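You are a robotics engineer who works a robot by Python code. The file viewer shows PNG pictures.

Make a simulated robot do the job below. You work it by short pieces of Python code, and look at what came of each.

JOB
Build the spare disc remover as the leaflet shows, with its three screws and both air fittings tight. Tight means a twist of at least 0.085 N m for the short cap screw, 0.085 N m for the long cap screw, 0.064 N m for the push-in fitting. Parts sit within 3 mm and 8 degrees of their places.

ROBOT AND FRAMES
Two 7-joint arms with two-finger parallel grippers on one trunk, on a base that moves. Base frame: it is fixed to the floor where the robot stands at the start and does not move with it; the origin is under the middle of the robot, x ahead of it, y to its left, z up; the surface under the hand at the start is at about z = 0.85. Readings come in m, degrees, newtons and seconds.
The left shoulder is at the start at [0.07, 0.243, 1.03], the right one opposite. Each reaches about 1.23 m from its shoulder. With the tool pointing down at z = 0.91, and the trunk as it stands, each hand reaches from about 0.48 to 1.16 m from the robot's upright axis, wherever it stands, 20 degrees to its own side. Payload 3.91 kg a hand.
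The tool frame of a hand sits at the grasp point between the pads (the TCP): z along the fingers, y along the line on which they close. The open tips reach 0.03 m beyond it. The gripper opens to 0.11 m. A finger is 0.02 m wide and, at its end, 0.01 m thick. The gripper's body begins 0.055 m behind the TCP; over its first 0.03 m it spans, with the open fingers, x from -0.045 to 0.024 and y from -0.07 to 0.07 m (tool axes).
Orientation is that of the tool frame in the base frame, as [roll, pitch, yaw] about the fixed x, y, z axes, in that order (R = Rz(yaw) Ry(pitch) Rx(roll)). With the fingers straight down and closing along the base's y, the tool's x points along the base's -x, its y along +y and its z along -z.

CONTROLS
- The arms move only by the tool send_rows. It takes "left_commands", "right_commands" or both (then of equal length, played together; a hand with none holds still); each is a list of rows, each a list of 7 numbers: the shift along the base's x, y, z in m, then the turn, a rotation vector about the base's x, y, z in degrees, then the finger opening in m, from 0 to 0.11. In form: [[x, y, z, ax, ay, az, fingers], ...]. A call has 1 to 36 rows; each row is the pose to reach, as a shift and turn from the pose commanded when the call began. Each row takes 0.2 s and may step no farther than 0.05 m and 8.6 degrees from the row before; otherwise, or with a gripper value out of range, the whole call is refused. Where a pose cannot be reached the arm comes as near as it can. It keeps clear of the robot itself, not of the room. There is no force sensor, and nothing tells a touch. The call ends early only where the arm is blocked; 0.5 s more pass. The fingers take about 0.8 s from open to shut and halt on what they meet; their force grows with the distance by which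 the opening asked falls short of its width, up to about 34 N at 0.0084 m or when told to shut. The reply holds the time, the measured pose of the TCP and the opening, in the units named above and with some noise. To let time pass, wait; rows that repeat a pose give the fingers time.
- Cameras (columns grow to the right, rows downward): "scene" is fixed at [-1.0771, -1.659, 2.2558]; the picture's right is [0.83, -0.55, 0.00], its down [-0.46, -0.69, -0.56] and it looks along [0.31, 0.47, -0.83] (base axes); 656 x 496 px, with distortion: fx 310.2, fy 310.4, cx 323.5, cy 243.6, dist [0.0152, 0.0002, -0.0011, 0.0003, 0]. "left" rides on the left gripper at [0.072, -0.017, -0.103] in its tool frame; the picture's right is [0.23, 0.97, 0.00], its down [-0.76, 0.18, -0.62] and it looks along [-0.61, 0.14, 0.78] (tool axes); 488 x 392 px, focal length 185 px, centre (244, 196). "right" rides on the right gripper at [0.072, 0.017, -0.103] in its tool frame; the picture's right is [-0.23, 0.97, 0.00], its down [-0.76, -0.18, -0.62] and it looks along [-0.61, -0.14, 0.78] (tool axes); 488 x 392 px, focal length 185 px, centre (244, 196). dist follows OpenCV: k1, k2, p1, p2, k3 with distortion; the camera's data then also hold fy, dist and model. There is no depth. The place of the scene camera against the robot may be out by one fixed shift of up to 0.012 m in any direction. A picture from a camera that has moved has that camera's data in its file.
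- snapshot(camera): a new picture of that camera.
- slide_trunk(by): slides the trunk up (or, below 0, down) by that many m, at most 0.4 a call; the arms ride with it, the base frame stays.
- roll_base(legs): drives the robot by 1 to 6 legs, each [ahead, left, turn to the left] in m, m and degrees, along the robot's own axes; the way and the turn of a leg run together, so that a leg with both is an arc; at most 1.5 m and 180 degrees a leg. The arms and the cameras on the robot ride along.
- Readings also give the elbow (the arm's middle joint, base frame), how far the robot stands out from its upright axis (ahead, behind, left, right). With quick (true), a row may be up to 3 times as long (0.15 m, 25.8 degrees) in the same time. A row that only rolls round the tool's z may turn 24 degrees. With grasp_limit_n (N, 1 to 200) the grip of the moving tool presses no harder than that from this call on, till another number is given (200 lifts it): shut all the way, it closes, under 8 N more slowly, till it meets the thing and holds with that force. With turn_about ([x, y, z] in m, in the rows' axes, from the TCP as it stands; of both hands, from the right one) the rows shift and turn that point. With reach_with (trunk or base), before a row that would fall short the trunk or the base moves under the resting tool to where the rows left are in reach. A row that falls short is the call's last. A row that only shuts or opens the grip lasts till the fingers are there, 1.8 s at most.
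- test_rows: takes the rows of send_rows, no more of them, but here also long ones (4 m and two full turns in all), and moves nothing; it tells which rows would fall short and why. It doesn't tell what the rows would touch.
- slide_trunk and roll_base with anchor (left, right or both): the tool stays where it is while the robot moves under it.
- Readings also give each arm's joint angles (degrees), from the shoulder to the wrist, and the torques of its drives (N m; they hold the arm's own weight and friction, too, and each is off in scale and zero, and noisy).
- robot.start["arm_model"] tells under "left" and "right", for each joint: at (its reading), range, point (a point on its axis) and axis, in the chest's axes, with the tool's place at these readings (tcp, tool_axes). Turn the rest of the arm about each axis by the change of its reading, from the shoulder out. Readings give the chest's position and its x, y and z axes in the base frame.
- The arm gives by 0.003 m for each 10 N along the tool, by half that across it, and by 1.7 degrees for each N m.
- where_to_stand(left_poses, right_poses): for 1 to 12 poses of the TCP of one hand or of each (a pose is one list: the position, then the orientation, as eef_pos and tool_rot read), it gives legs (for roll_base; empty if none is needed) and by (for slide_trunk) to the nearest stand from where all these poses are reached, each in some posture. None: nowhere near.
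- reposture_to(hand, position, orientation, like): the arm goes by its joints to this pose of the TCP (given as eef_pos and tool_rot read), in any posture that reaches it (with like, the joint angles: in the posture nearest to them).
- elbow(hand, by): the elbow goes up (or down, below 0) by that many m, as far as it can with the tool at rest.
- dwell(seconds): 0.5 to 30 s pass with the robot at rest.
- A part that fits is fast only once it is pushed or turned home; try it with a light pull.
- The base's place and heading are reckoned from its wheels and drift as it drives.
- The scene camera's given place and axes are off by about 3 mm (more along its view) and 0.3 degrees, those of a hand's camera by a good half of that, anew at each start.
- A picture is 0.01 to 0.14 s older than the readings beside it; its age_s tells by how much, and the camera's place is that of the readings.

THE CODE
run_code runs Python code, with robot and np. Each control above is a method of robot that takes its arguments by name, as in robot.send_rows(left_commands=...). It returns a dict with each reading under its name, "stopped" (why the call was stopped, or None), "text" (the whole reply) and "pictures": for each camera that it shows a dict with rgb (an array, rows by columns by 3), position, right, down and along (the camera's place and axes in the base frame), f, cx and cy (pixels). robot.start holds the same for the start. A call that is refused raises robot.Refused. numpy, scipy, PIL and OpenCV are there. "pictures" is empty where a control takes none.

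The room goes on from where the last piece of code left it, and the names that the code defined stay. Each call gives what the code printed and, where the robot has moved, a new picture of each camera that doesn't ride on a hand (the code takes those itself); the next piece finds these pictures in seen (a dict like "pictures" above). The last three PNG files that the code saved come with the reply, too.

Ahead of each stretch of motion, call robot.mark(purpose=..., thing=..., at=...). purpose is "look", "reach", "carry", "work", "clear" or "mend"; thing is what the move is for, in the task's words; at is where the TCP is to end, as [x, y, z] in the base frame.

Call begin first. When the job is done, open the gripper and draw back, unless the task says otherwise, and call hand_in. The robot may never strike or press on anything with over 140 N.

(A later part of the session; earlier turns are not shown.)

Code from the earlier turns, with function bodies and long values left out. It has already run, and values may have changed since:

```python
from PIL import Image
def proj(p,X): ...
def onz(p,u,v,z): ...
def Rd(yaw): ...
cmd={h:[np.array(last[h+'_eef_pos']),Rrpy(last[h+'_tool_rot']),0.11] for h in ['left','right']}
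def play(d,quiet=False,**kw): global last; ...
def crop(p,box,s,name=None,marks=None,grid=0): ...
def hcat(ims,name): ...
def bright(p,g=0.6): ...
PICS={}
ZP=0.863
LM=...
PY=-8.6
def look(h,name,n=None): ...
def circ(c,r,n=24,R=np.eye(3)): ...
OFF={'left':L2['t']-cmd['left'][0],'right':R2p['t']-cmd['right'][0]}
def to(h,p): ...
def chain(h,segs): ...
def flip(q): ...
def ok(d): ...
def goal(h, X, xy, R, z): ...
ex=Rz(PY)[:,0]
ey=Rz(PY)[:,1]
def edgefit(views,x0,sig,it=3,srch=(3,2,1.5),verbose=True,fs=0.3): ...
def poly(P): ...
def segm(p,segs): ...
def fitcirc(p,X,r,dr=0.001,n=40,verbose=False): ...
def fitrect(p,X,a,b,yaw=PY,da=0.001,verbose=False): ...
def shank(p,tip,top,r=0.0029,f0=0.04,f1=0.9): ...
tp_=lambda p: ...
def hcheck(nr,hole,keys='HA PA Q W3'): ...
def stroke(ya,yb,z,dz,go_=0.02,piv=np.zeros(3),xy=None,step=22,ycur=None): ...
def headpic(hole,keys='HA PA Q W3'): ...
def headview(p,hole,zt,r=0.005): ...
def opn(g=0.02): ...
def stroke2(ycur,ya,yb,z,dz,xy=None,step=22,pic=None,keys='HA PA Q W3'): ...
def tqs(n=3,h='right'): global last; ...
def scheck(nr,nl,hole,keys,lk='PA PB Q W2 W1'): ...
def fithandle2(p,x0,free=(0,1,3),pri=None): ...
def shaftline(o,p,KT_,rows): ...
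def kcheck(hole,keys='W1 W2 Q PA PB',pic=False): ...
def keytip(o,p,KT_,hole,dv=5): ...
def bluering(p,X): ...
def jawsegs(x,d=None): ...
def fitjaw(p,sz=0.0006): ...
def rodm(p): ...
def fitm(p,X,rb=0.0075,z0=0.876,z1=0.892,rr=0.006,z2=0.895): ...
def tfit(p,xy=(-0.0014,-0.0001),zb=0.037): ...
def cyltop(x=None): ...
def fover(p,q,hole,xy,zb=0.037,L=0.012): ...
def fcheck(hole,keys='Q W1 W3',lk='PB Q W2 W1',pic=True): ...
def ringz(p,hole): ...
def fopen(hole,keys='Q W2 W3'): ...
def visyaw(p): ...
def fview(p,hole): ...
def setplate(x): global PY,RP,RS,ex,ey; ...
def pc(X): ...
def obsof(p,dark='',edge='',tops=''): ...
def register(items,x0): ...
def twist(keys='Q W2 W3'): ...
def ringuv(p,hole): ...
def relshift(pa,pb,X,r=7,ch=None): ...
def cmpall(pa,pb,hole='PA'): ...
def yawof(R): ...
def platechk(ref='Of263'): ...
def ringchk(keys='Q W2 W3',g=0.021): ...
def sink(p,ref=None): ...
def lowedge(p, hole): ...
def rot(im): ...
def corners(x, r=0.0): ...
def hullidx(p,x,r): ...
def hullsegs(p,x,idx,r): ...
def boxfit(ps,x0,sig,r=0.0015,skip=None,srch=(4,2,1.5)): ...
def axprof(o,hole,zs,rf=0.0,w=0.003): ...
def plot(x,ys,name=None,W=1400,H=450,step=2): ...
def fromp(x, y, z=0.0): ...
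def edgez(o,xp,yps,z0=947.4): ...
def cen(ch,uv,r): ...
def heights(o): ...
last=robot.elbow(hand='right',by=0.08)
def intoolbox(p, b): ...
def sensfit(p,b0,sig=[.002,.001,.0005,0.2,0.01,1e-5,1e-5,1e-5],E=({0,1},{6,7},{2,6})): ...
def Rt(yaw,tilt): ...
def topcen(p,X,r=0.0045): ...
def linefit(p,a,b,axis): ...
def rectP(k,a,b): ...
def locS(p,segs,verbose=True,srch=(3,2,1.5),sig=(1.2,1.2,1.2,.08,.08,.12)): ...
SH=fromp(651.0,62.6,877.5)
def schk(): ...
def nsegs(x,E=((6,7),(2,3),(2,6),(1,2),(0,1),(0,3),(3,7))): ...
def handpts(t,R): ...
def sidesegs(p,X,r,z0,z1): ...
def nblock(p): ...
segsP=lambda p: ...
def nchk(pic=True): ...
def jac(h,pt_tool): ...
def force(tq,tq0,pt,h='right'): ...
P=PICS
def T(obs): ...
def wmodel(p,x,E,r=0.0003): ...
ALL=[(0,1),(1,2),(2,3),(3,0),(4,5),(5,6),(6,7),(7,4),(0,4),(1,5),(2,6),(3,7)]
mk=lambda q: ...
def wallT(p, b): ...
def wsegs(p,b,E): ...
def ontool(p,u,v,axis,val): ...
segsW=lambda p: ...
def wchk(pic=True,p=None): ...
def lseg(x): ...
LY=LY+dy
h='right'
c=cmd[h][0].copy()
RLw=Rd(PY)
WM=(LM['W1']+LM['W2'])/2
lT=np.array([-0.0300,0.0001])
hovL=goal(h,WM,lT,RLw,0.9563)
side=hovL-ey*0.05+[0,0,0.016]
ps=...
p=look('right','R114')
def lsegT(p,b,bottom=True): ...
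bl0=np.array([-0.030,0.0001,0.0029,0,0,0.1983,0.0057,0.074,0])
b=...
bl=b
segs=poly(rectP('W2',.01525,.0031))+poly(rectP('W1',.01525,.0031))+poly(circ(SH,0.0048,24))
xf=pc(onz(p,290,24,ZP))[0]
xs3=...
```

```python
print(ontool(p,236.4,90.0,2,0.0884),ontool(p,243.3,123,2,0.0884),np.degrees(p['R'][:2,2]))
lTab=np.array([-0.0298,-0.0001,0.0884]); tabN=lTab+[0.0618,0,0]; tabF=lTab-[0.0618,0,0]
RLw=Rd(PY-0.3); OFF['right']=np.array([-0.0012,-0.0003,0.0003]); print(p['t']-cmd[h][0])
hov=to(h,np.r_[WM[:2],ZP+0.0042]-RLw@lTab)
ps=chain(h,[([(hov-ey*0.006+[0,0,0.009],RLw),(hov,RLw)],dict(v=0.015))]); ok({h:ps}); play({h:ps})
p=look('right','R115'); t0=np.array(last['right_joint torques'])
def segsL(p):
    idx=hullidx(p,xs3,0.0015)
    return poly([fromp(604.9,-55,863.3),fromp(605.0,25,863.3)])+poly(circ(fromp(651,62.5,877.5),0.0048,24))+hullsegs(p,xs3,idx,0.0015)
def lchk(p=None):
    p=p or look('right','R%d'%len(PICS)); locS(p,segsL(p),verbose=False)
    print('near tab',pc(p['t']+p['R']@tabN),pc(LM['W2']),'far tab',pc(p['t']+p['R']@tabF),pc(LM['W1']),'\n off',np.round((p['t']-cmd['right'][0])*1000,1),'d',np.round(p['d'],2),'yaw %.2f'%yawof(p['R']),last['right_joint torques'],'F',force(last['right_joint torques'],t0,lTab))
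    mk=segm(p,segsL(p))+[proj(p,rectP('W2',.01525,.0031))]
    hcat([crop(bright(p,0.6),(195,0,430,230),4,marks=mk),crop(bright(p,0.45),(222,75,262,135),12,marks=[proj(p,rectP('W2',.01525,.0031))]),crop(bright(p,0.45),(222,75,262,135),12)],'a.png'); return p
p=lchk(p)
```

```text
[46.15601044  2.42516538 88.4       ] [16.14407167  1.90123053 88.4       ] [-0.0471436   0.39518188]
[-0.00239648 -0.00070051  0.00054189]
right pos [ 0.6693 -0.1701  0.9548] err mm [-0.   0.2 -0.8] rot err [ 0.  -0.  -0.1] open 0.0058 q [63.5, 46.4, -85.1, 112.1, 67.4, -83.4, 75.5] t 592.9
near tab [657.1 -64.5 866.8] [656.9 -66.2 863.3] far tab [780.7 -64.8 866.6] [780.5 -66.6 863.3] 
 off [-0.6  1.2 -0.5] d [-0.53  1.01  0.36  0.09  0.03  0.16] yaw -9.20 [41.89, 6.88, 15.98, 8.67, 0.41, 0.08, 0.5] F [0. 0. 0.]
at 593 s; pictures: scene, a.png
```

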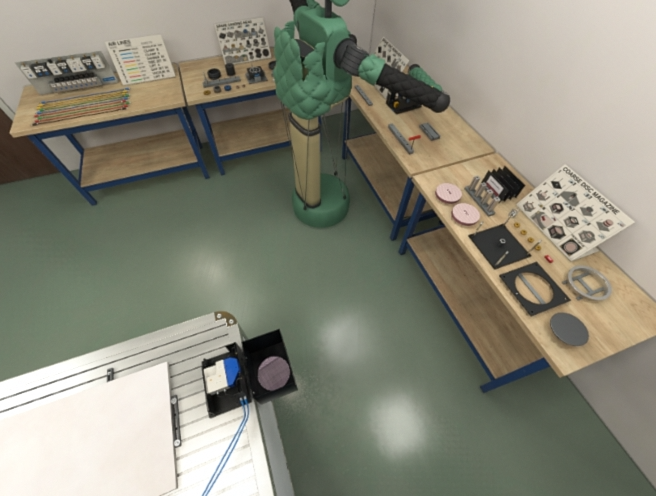

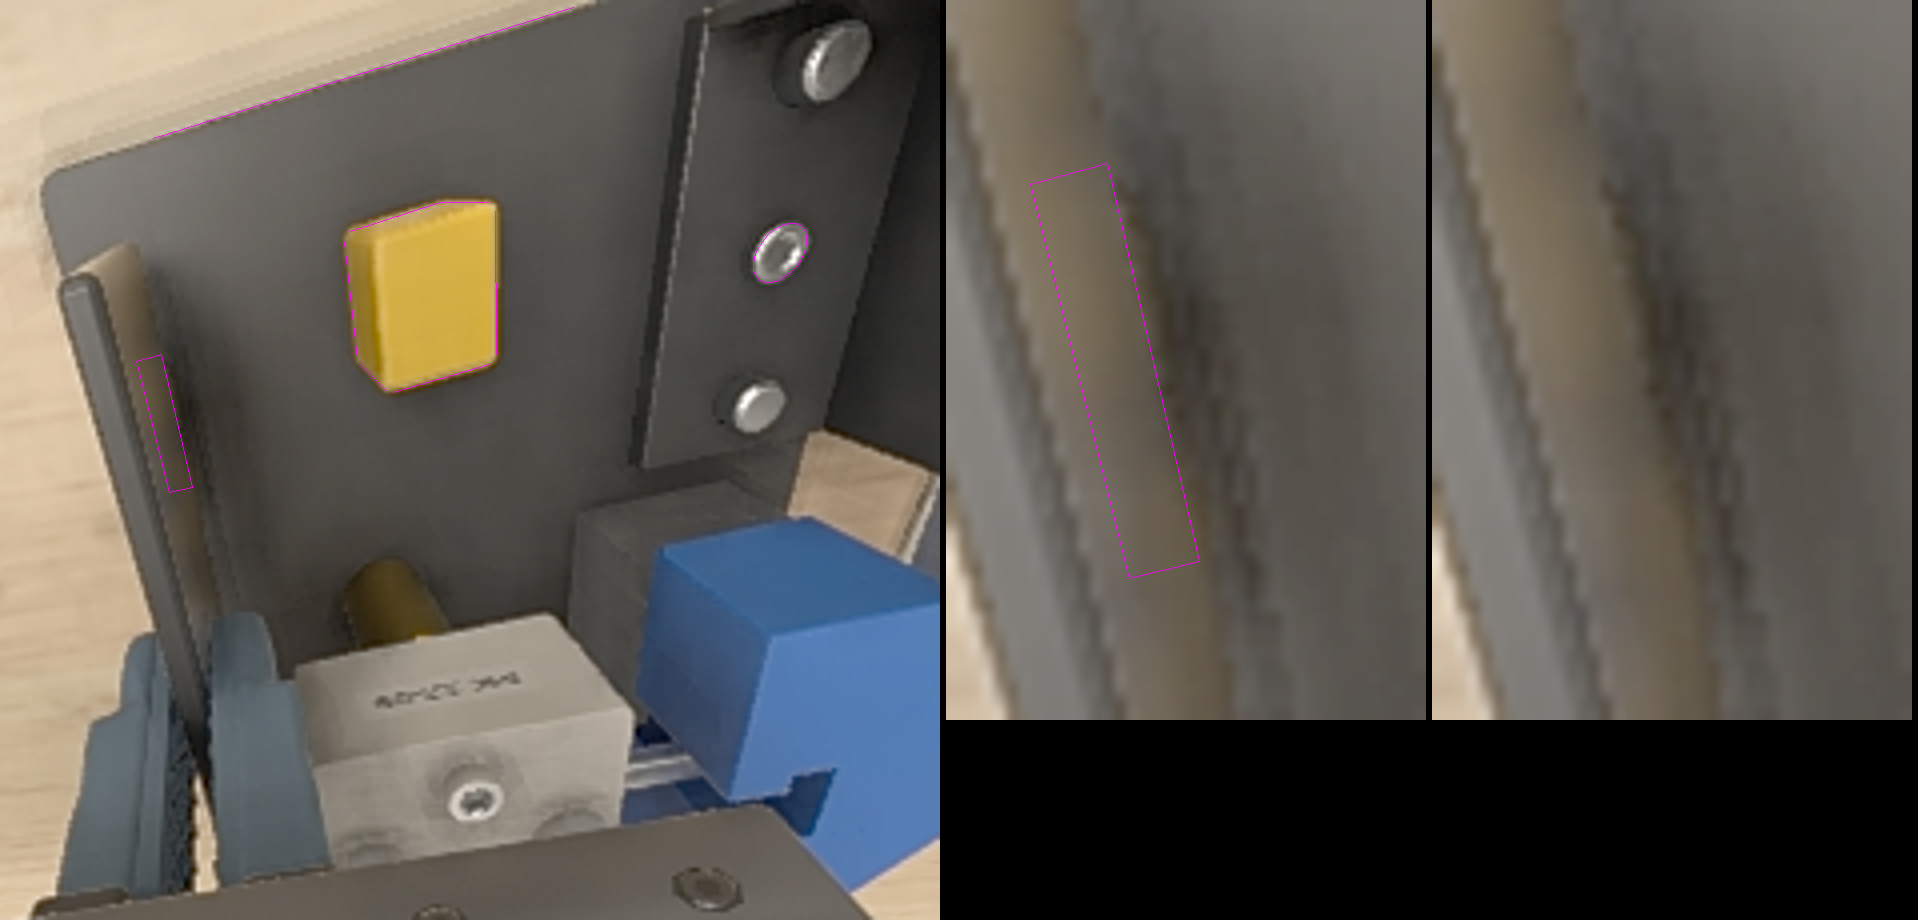

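```python
c=cmd[h][0]+ex*(-0.0005)+ey*(-0.0016)
play({h:[(c+[0,0,-z],RLw,0.0) for z in (0.0004,0.0012,0.002)]}); p=lchk()
```

```text
right pos [ 0.6686 -0.1709  0.9536] err mm [ 0.   0.9 -0. ] rot err [-0.1  0.  -0.1] open 0.0058 q [63.4, 46.5, -85.1, 112.1, 67.3, -83.3, 75.4] t 594.0
near tab [656.4 -66.  864.8] [656.9 -66.2 863.3] far tab [780.  -65.9 864.5] [780.5 -66.6 863.3] 
 off [-0.8  1.  -0.5] d [-0.75  0.62 -0.26  0.44 -0.    0.32] yaw -9.00 [41.22, 7.91, 15.7, 7.8, 0.54, 0.05, 0.29] F [ 0.1 -0.   1.1]
at 594 s; pictures: scene, a.png
```

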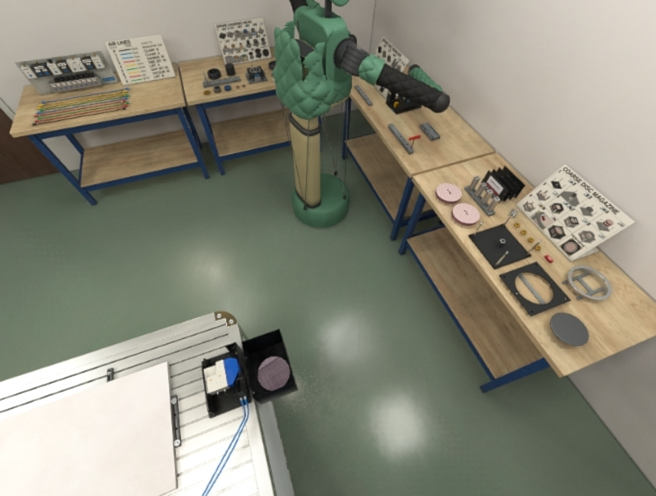

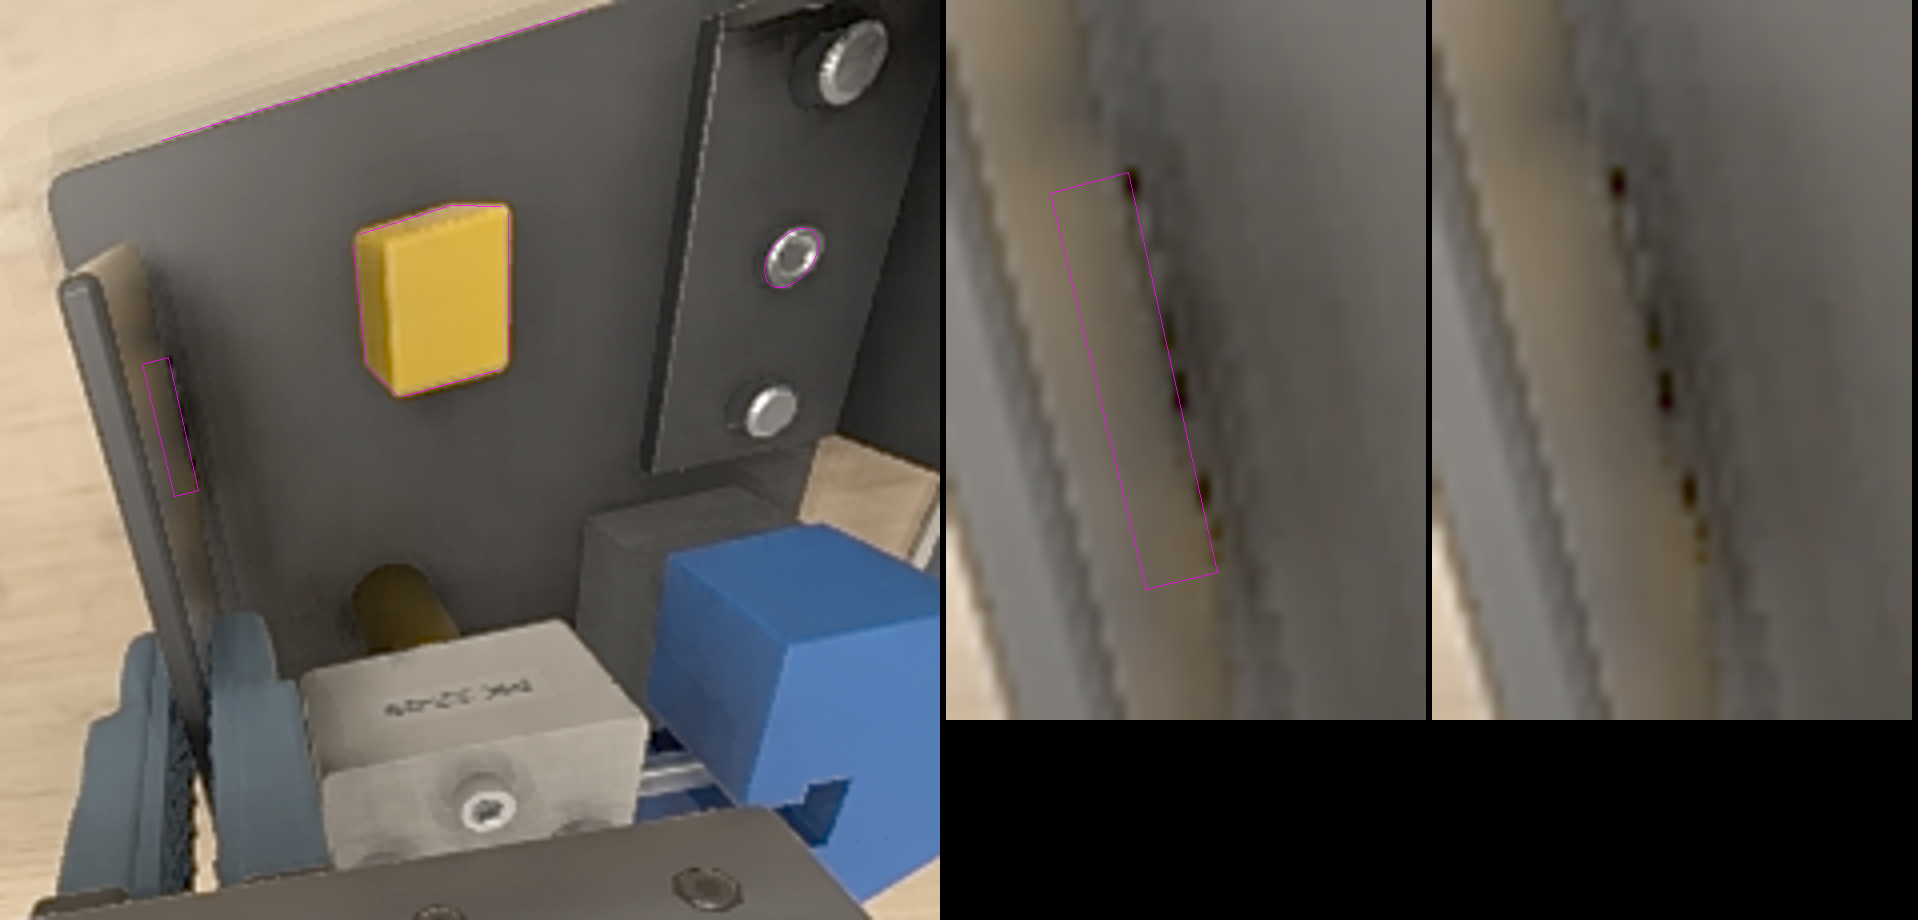

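```python
c=cmd[h][0]+ex*0.0001+ey*(-0.0001); RLw=Rd(PY-0.4)
play({h:[(c+[0,0,-z],RLw,0.0) for z in (0.001,0.0022,0.0035,0.005)]}); p=lchk()
```

```text
right pos [ 0.6678 -0.1715  0.9504] err mm [-0.9  0.4  1.8] rot err [ 0.1 -0.   0. ] open 0.0058 q [63.1, 46.6, -85.1, 111.9, 67.0, -82.9, 75.2] t 595.0
near tab [656.2 -66.3 860.8] [656.9 -66.2 863.3] far tab [779.8 -66.5 860.6] [780.5 -66.6 863.3] 
 off [-1.2  0.5  0.5] d [-0.45  0.44 -0.4   0.43  0.01  0.21] yaw -9.14 [40.85, 8.66, 13.9, 7.33, 0.55, -0.53, 0.52] F [0.6 2.1 1.9]
at 595 s; pictures: scene, a.png
```

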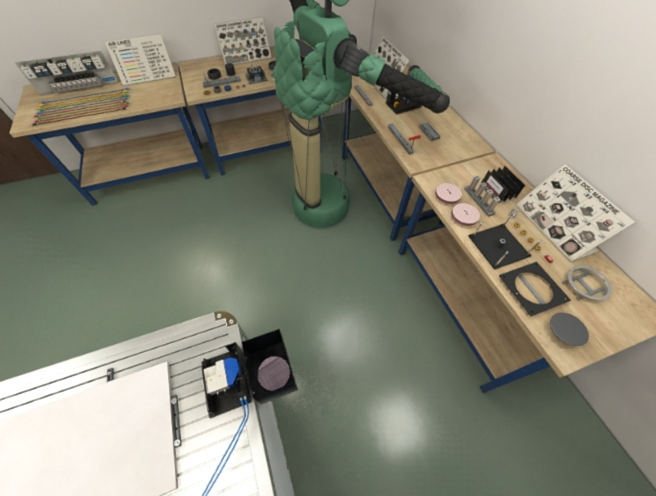

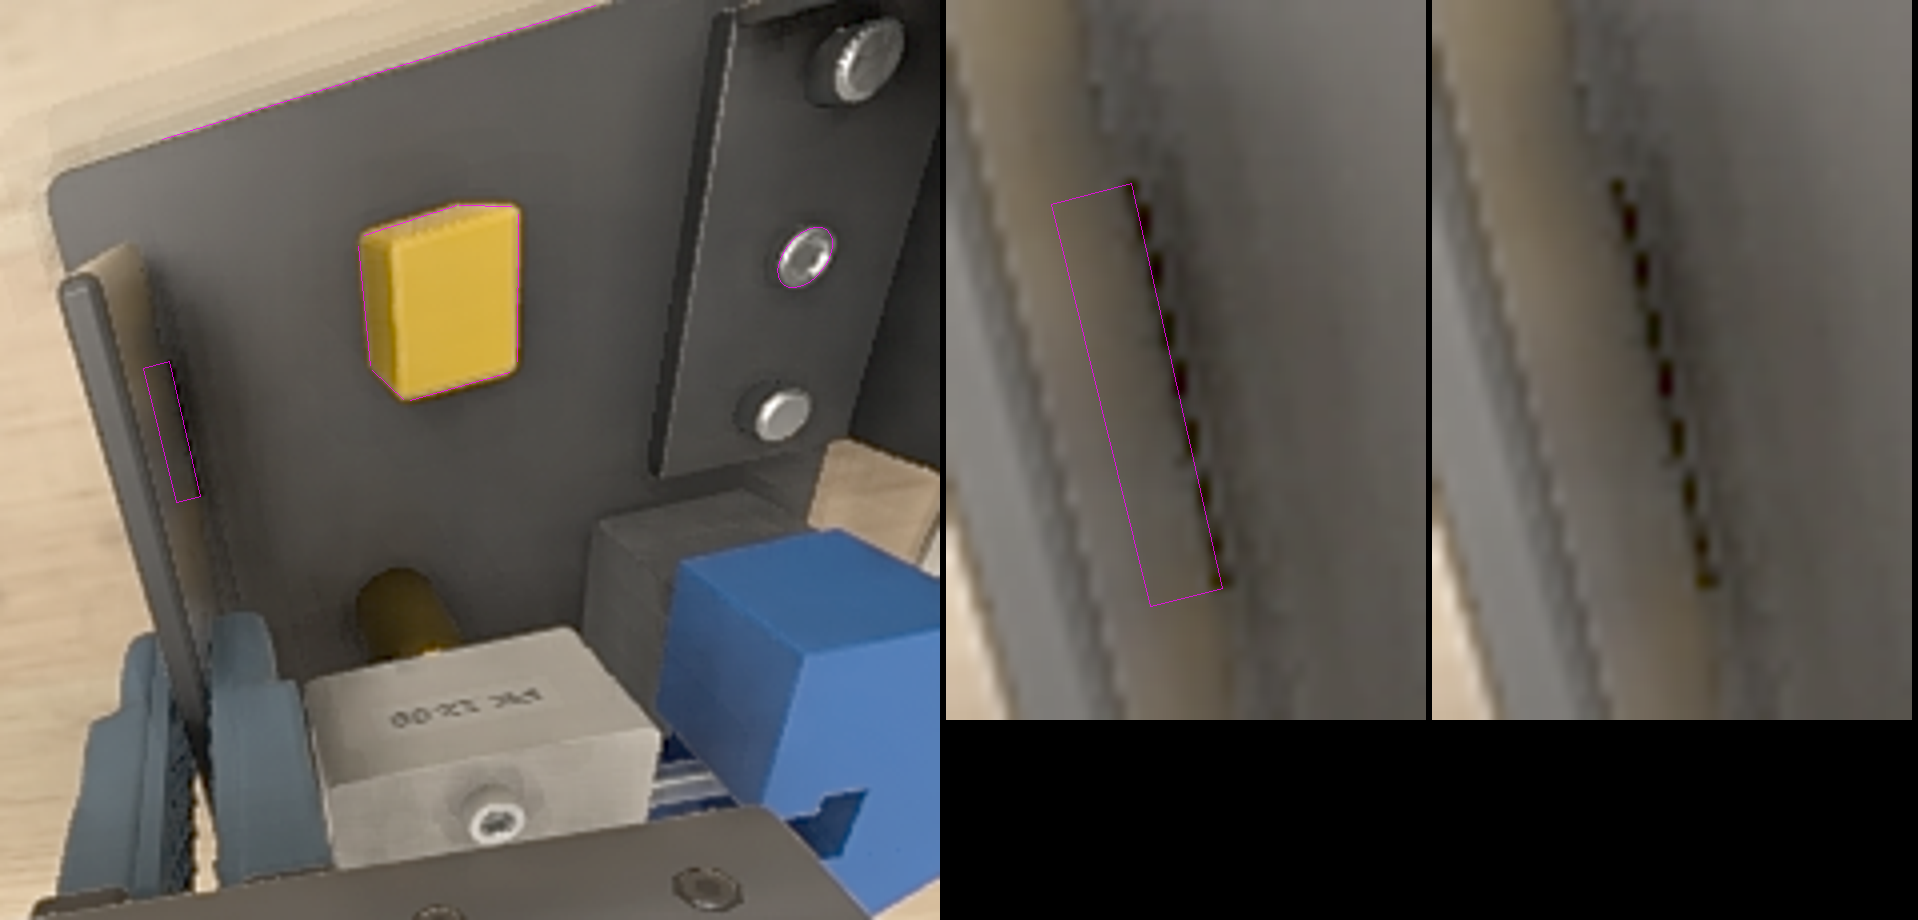

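```python
def inhand(p):
    b=edgefit([(p,lambda b:lsegT(p,b,False))],bl,[.003,.001,1e-5,0.01,1e-3,1e-5,1e-5,1e-5,1],srch=(2,1.5,1.2),verbose=False); print('in hand',np.round(b[:3]*1000,2),'near end px',relshift(P['R115'],dict(p,position=P['R115']['position'],right=P['R115']['right'],down=P['R115']['down'],along=P['R115']['along']),wallT(P['R115'],bl)[2:4].mean(0),r=5))
inhand(P['R115']); inhand(p)
c=cmd[h][0]+ey*0.0004
play({h:[(c+[0,0,-z],RLw,0.0) for z in (0.001,0.0028,0.0046,0.006)]}); p=lchk(); inhand(p)
```

```text
in hand [-29.61  -0.11   2.9 ] near end px (array([0., 0.]), np.float64(0.0))
in hand [-29.6  -0.1   2.9] near end px (array([ 0.33, -0.1 ]), np.float64(0.12))
right pos [ 0.6688 -0.1708  0.9423] err mm [ 0.1  0.7 -0.3] rot err [0.  0.1 0. ] open 0.0058 q [62.6, 46.4, -85.3, 111.5, 66.6, -82.6, 75.1] t 596.3
near tab [656.3 -66.2 853.4] [656.9 -66.2 863.3] far tab [779.9 -66.2 852.9] [780.5 -66.6 863.3] 
 off [-0.9  0.2 -1. ] d [-0.96 -0.15 -0.43  0.53  0.    0.29] yaw -9.06 [41.73, 8.34, 14.98, 8.74, 0.55, 0.11, 0.56] F [ 0.3 -0.   0.7]
in hand [-29.61  -0.11   2.9 ] near end px (array([-0.04,  0.04]), np.float64(0.01))
at 596 s; pictures: scene, a.png
```

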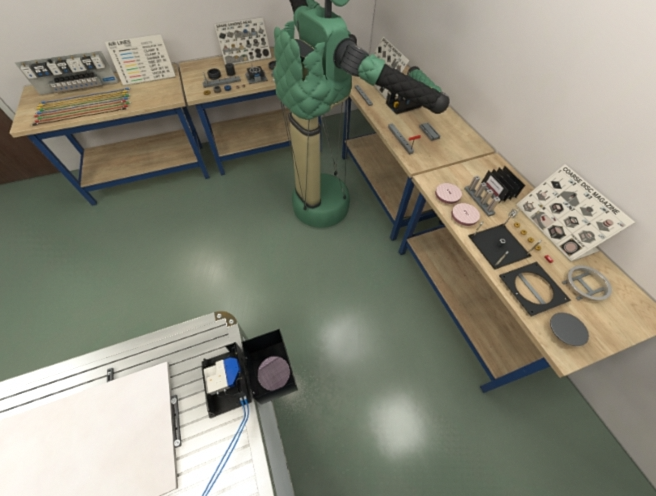

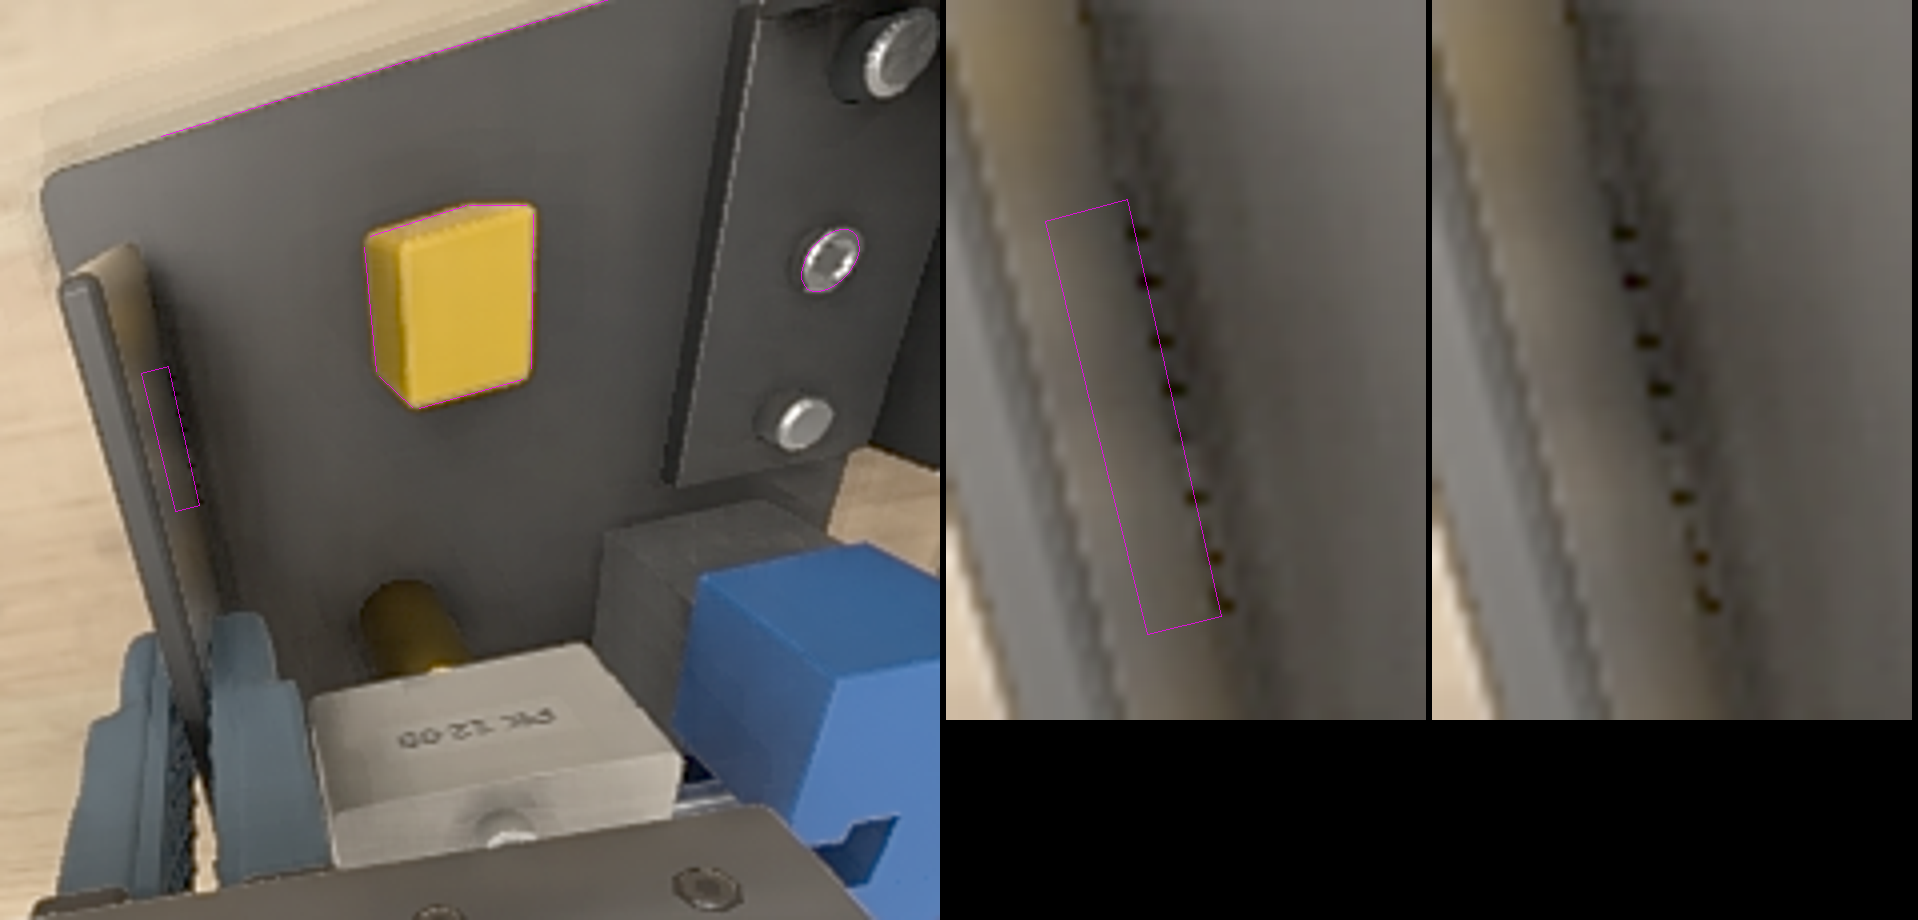

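```python
c=cmd[h][0].copy()
robot.mark(purpose='work',thing='long black wall',at=[float(c[0]),float(c[1]),0.94])
play({h:[(c+[0,0,-z],RLw,0.0) for z in (0.002,0.0045,0.007,0.0095,0.0105)]}); p=lchk(); inhand(p)
```

```text
right pos [ 0.6685 -0.1709  0.9409] err mm [-0.2  0.6  8.8] rot err [-0.3 -0.   0.1] open 0.0058 q [62.5, 46.1, -85.3, 111.1, 66.3, -82.7, 75.0] t 597.4
near tab [656.7 -66.1 852.6] [656.9 -66.2 863.3] far tab [780.3 -66.2 852.7] [780.5 -66.6 863.3] 
 off [-0.8  1.1  8.9] d [-0.65  1.05 -0.01  0.2   0.02  0.21] yaw -9.09 [28.57, 7.66, 4.97, 5.16, 0.9, 0.76, 0.41] F [-1.5 -2.6 23.4]
in hand [-29.62  -0.1    2.9 ] near end px (array([-0.05,  0.09]), np.float64(0.08))
at 597 s; pictures: scene, a.png
```

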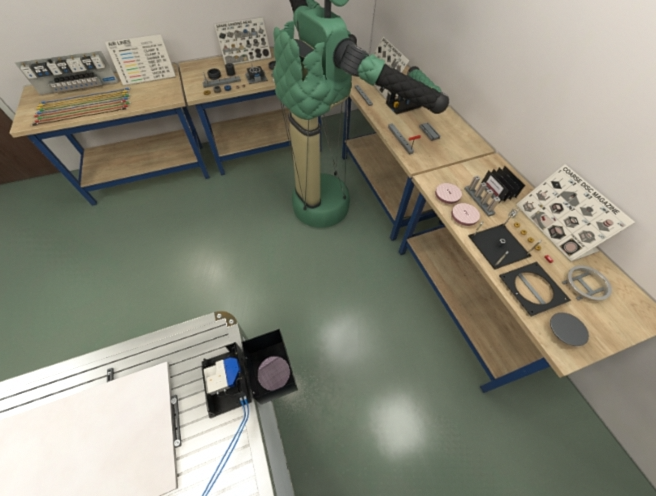

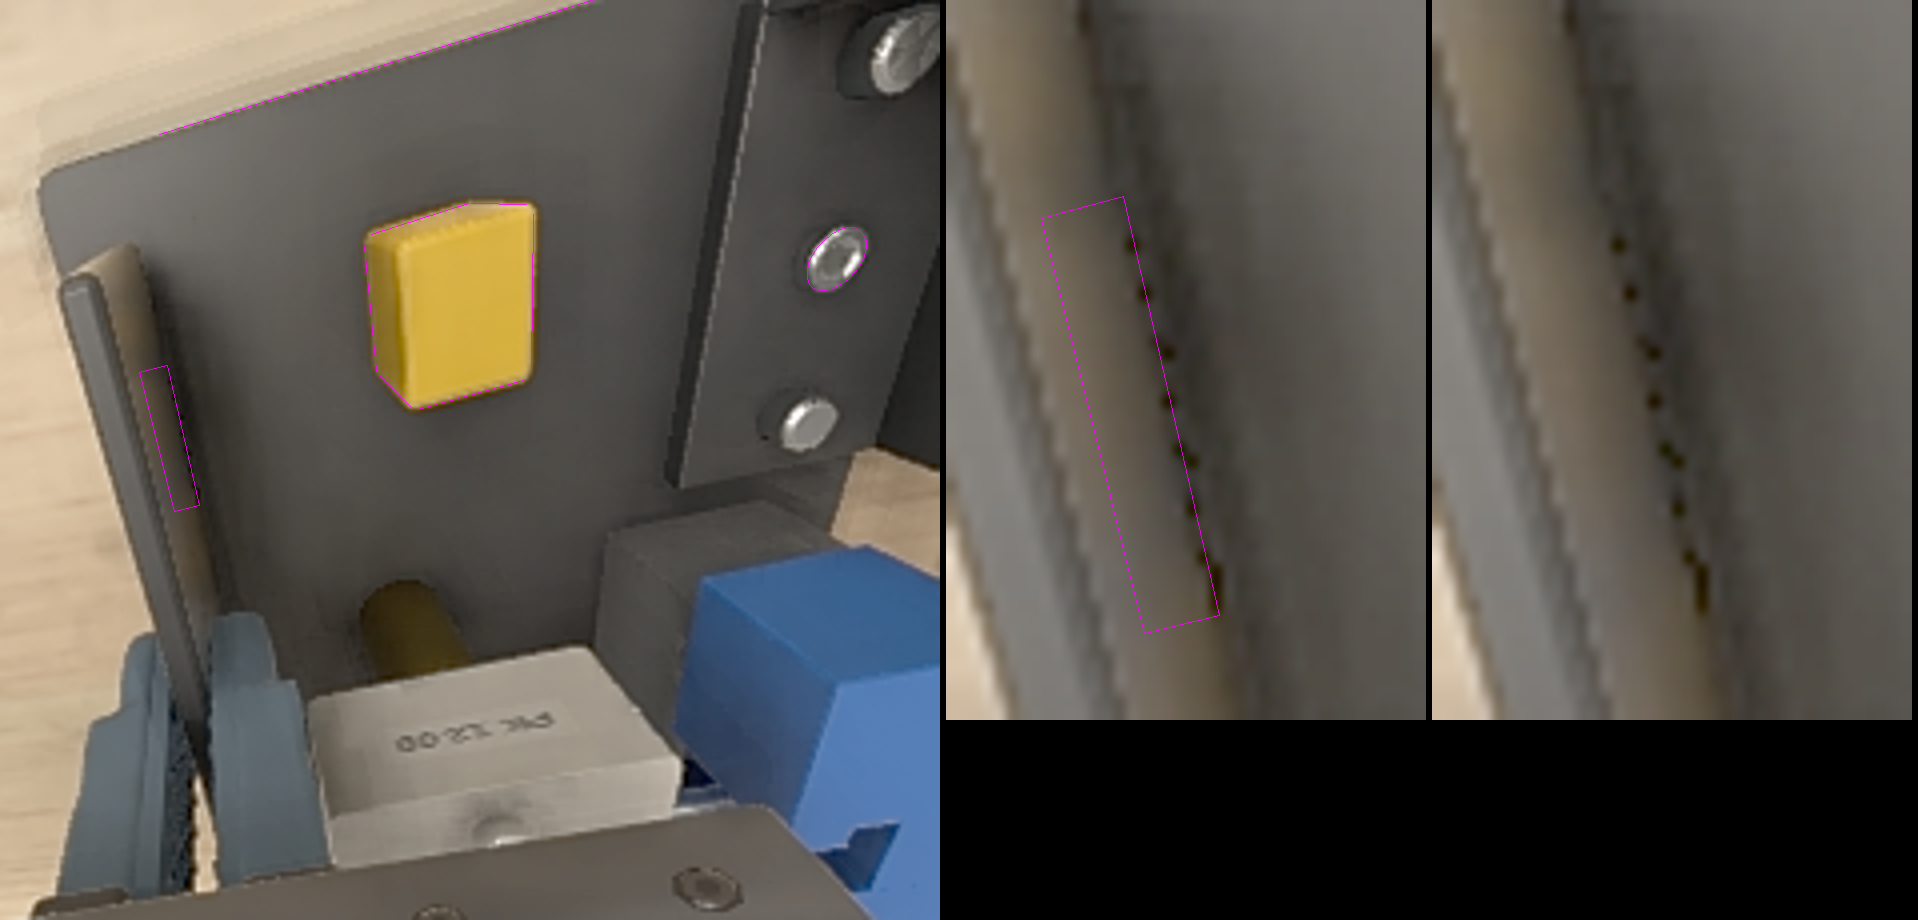

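```python
c=cmd[h][0].copy(); c[2]=0.9435
play({h:[(c+[0,0,-0.007],RLw,0.0),(c+[0,0,-0.003],RLw,0.0),(c,RLw,0.0)]}); p=lchk(); inhand(p)
```

```text
right pos [ 0.6673 -0.1705  0.9428] err mm [-1.4  1.  -0.7] rot err [ 0.1 -0.1  0.1] open 0.0058 q [62.8, 46.5, -85.7, 111.6, 66.4, -82.2, 75.3] t 598.5
near tab [656.4 -66.2 854.2] [656.9 -66.2 863.3] far tab [780.  -66.3 854.4] [780.5 -66.6 863.3] 
 off [-1.3  0.3 -0.8] d [-0.81 -0.84 -0.52  0.37  0.02  0.21] yaw -9.08 [41.56, 10.01, 14.63, 9.36, 0.84, -0.28, 0.44] F [ 1.7  1.1 -0.3]
in hand [-29.63  -0.1    2.9 ] near end px (array([-0.03,  0.05]), np.float64(0.01))
at 598 s; pictures: scene, a.png
```

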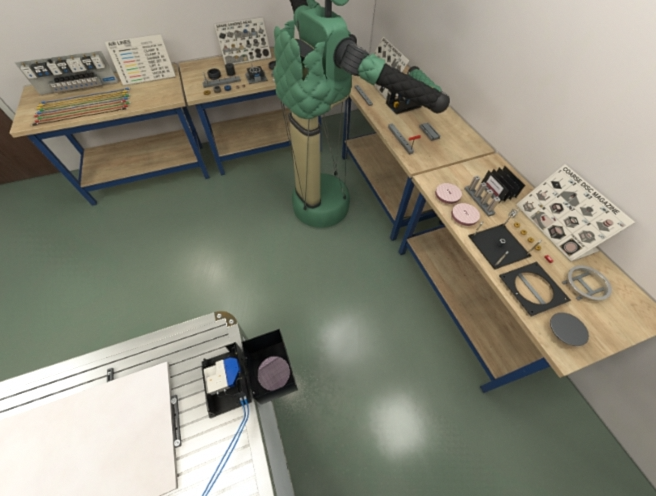

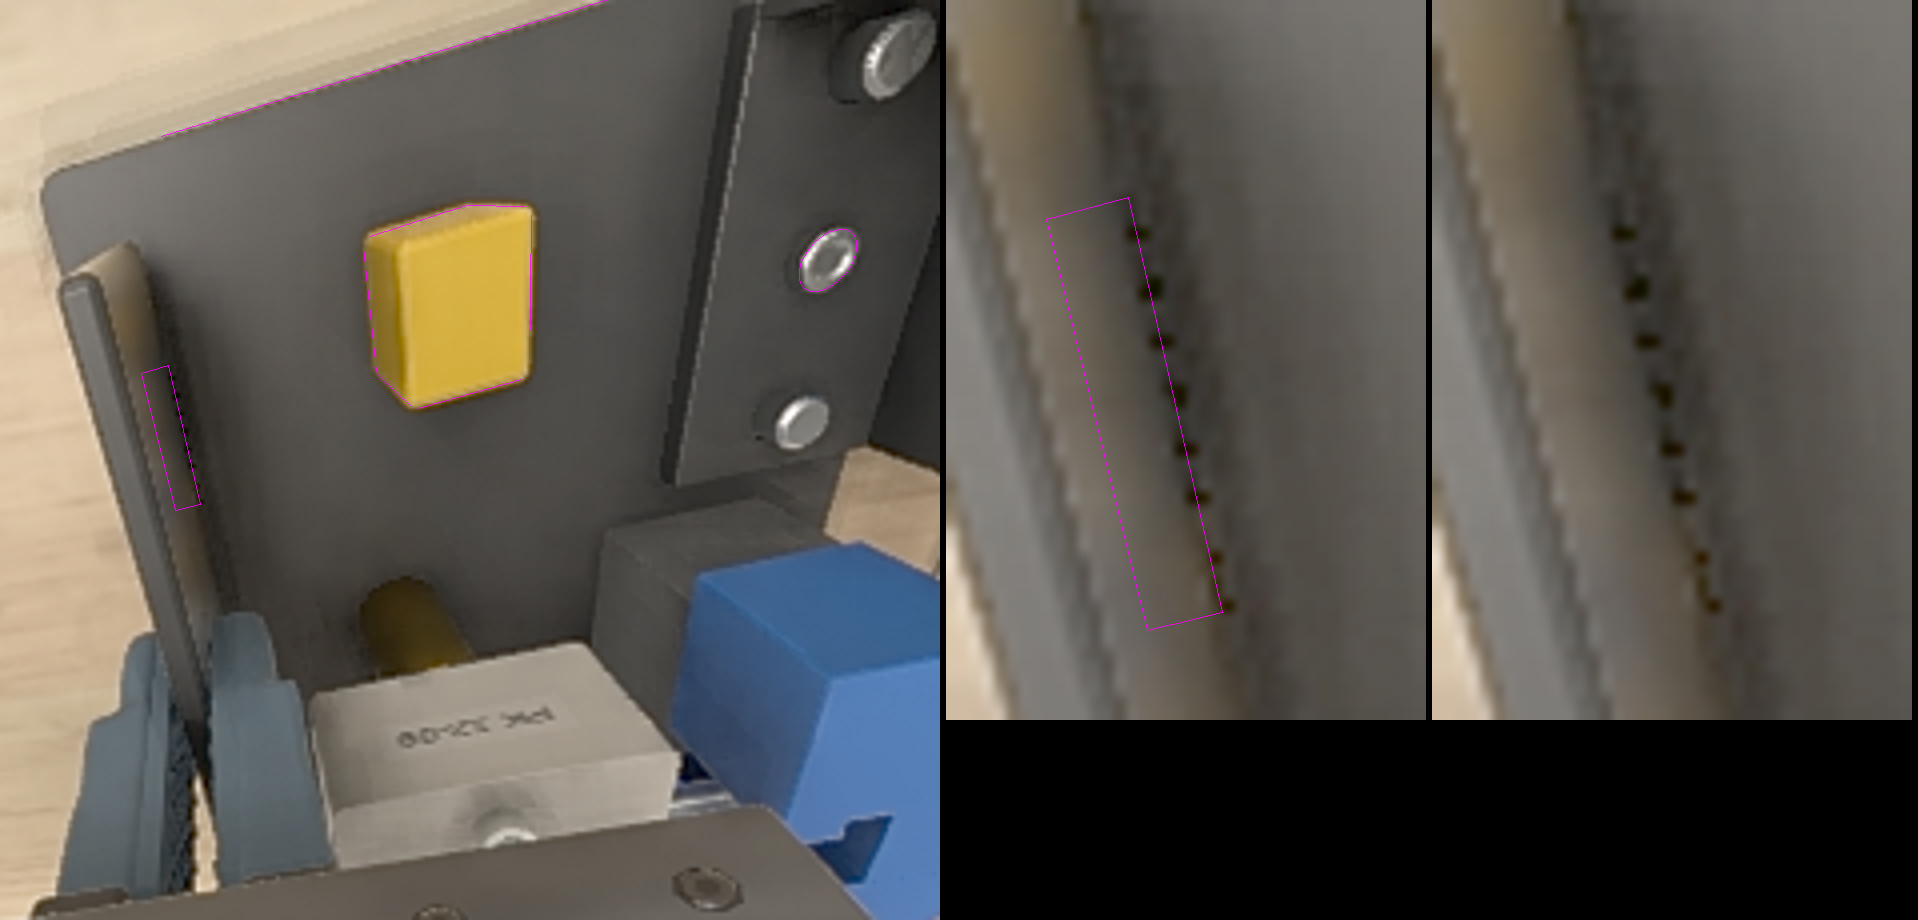

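```python
c=cmd[h][0].copy()
play({h:[(np.r_[c[:2],z],RLw,0.0) for z in (0.941,0.937,0.933,0.929,0.926)]}); p=lchk(); inhand(p)
```

```text
right pos [ 0.6684 -0.1703  0.9355] err mm [-0.3  1.2  9.5] rot err [-0.  -0.2  0.1] open 0.0056 q [62.2, 46.0, -85.7, 110.7, 65.9, -81.9, 74.9] t 599.8
near tab [656.7 -65.4 847.8] [656.9 -66.2 863.3] far tab [780.3 -65.6 848.1] [780.5 -66.6 863.3] 
 off [-1.   1.4 10.3] d [-1.17  0.18  0.17  0.28  0.03  0.16] yaw -9.12 [26.04, 6.52, 0.7, 3.51, 0.54, 0.49, 0.52] F [-3.  -1.6 29.9]
in hand [-29.84  -0.72   2.9 ] near end px (array([-1.69,  1.06]), np.float64(0.12))
at 600 s; pictures: scene, a.png
```

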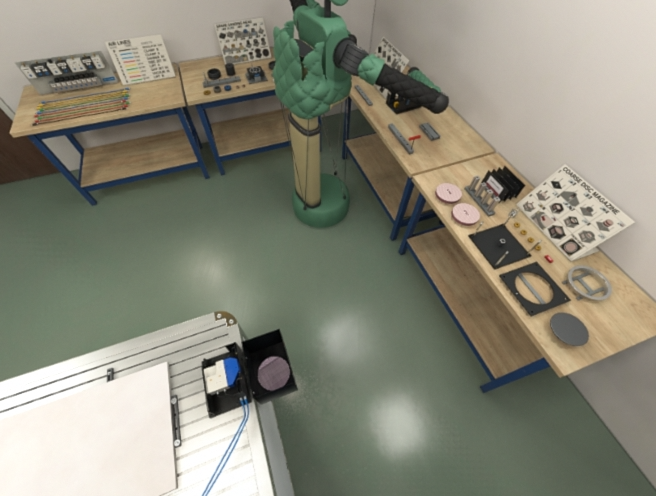

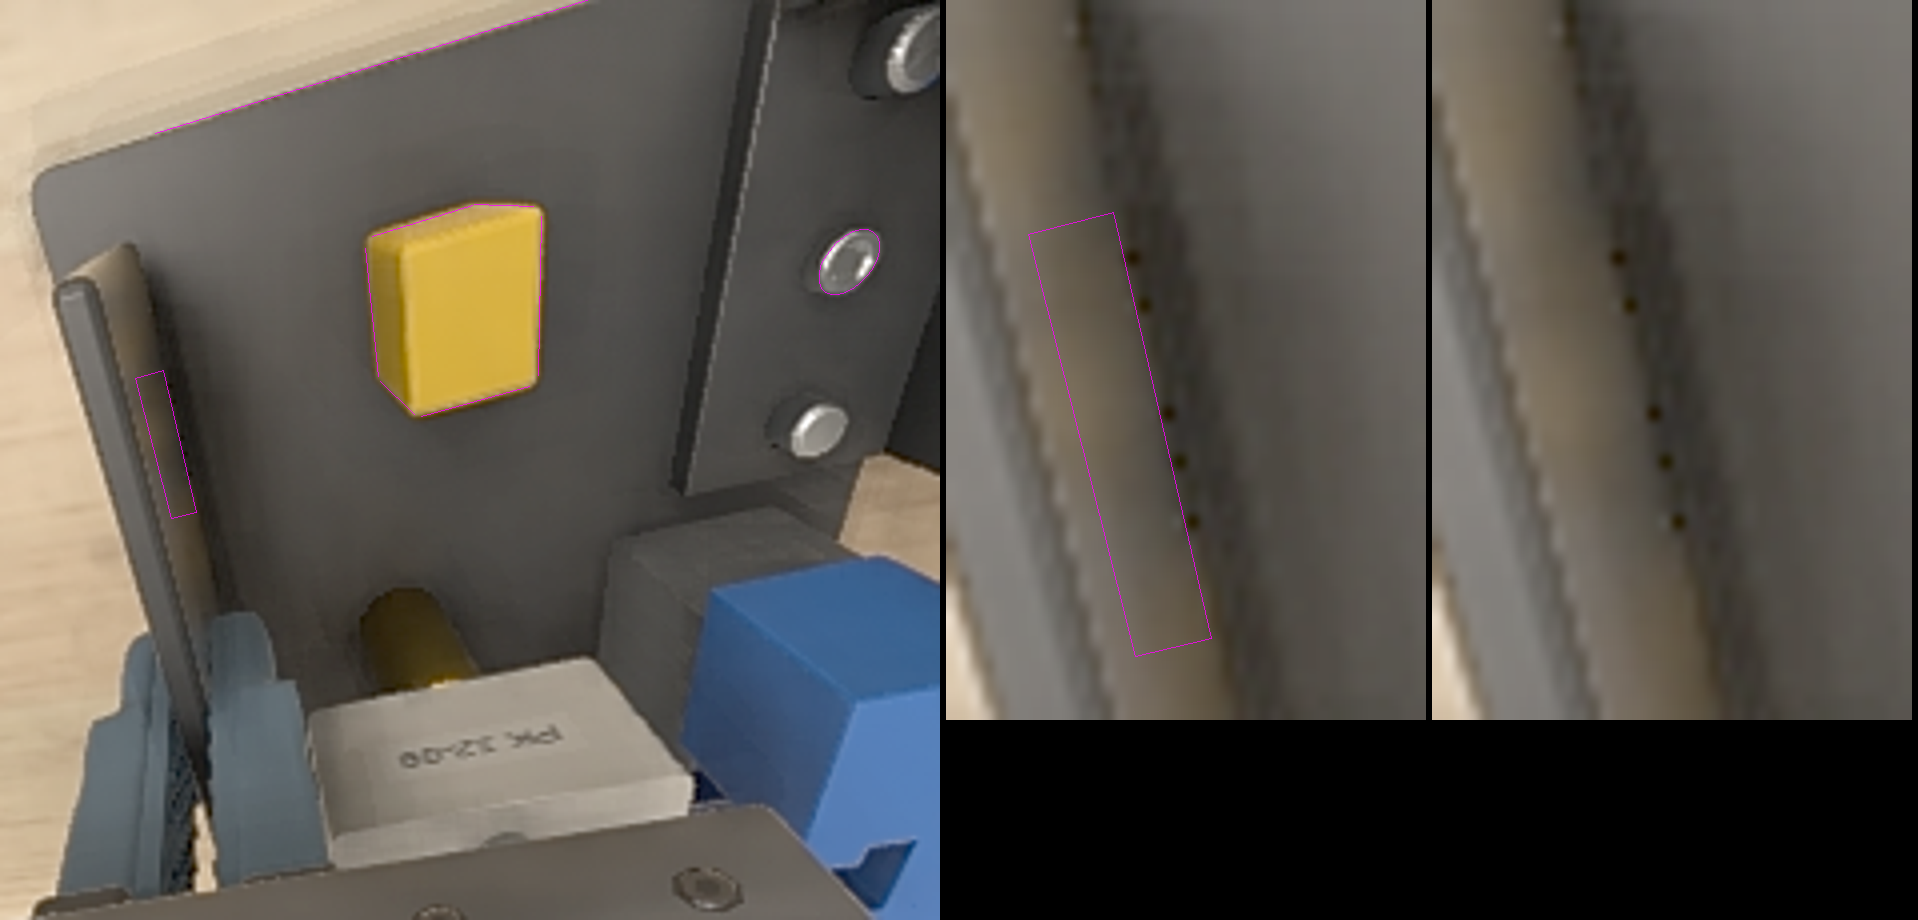

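```python
c=cmd[h][0].copy(); c[2]=0.9348
Rf=Rt(20,8); pf=np.array([0.675,-0.225,1.09])
robot.mark(purpose='clear',thing='long black wall',at=[float(v) for v in pf])
play({h:[(c+[0,0,-0.004],RLw,0.0),(c,RLw,0.0),(c,RLw,0.014)]},quiet=True)
p=look('right','R122')
ps=chain(h,[([(c+[0,0,0.048],RLw,0.015)],dict(v=0.016,ease=False)),([(c+[0,-0.008,0.085],Rd(PY+4),0.03),(pf,Rf,0.08)],dict(v=0.03,w=7))]); ok({h:ps}); play({h:ps})
p=look('right','R123'); Image.fromarray(bright(p,0.75)['rgb']).resize((1464,1176),Image.BICUBIC).save('a.png')
```

```text
right pos [ 0.674  -0.2253  1.0902] err mm [-1.  -0.3  0.2] rot err [0.1 0.  0. ] open 0.0797 q [71.9, 55.7, -81.8, 120.7, 71.8, -83.3, 44.8] t 604.6
at 605 s; pictures: scene, a.png
```

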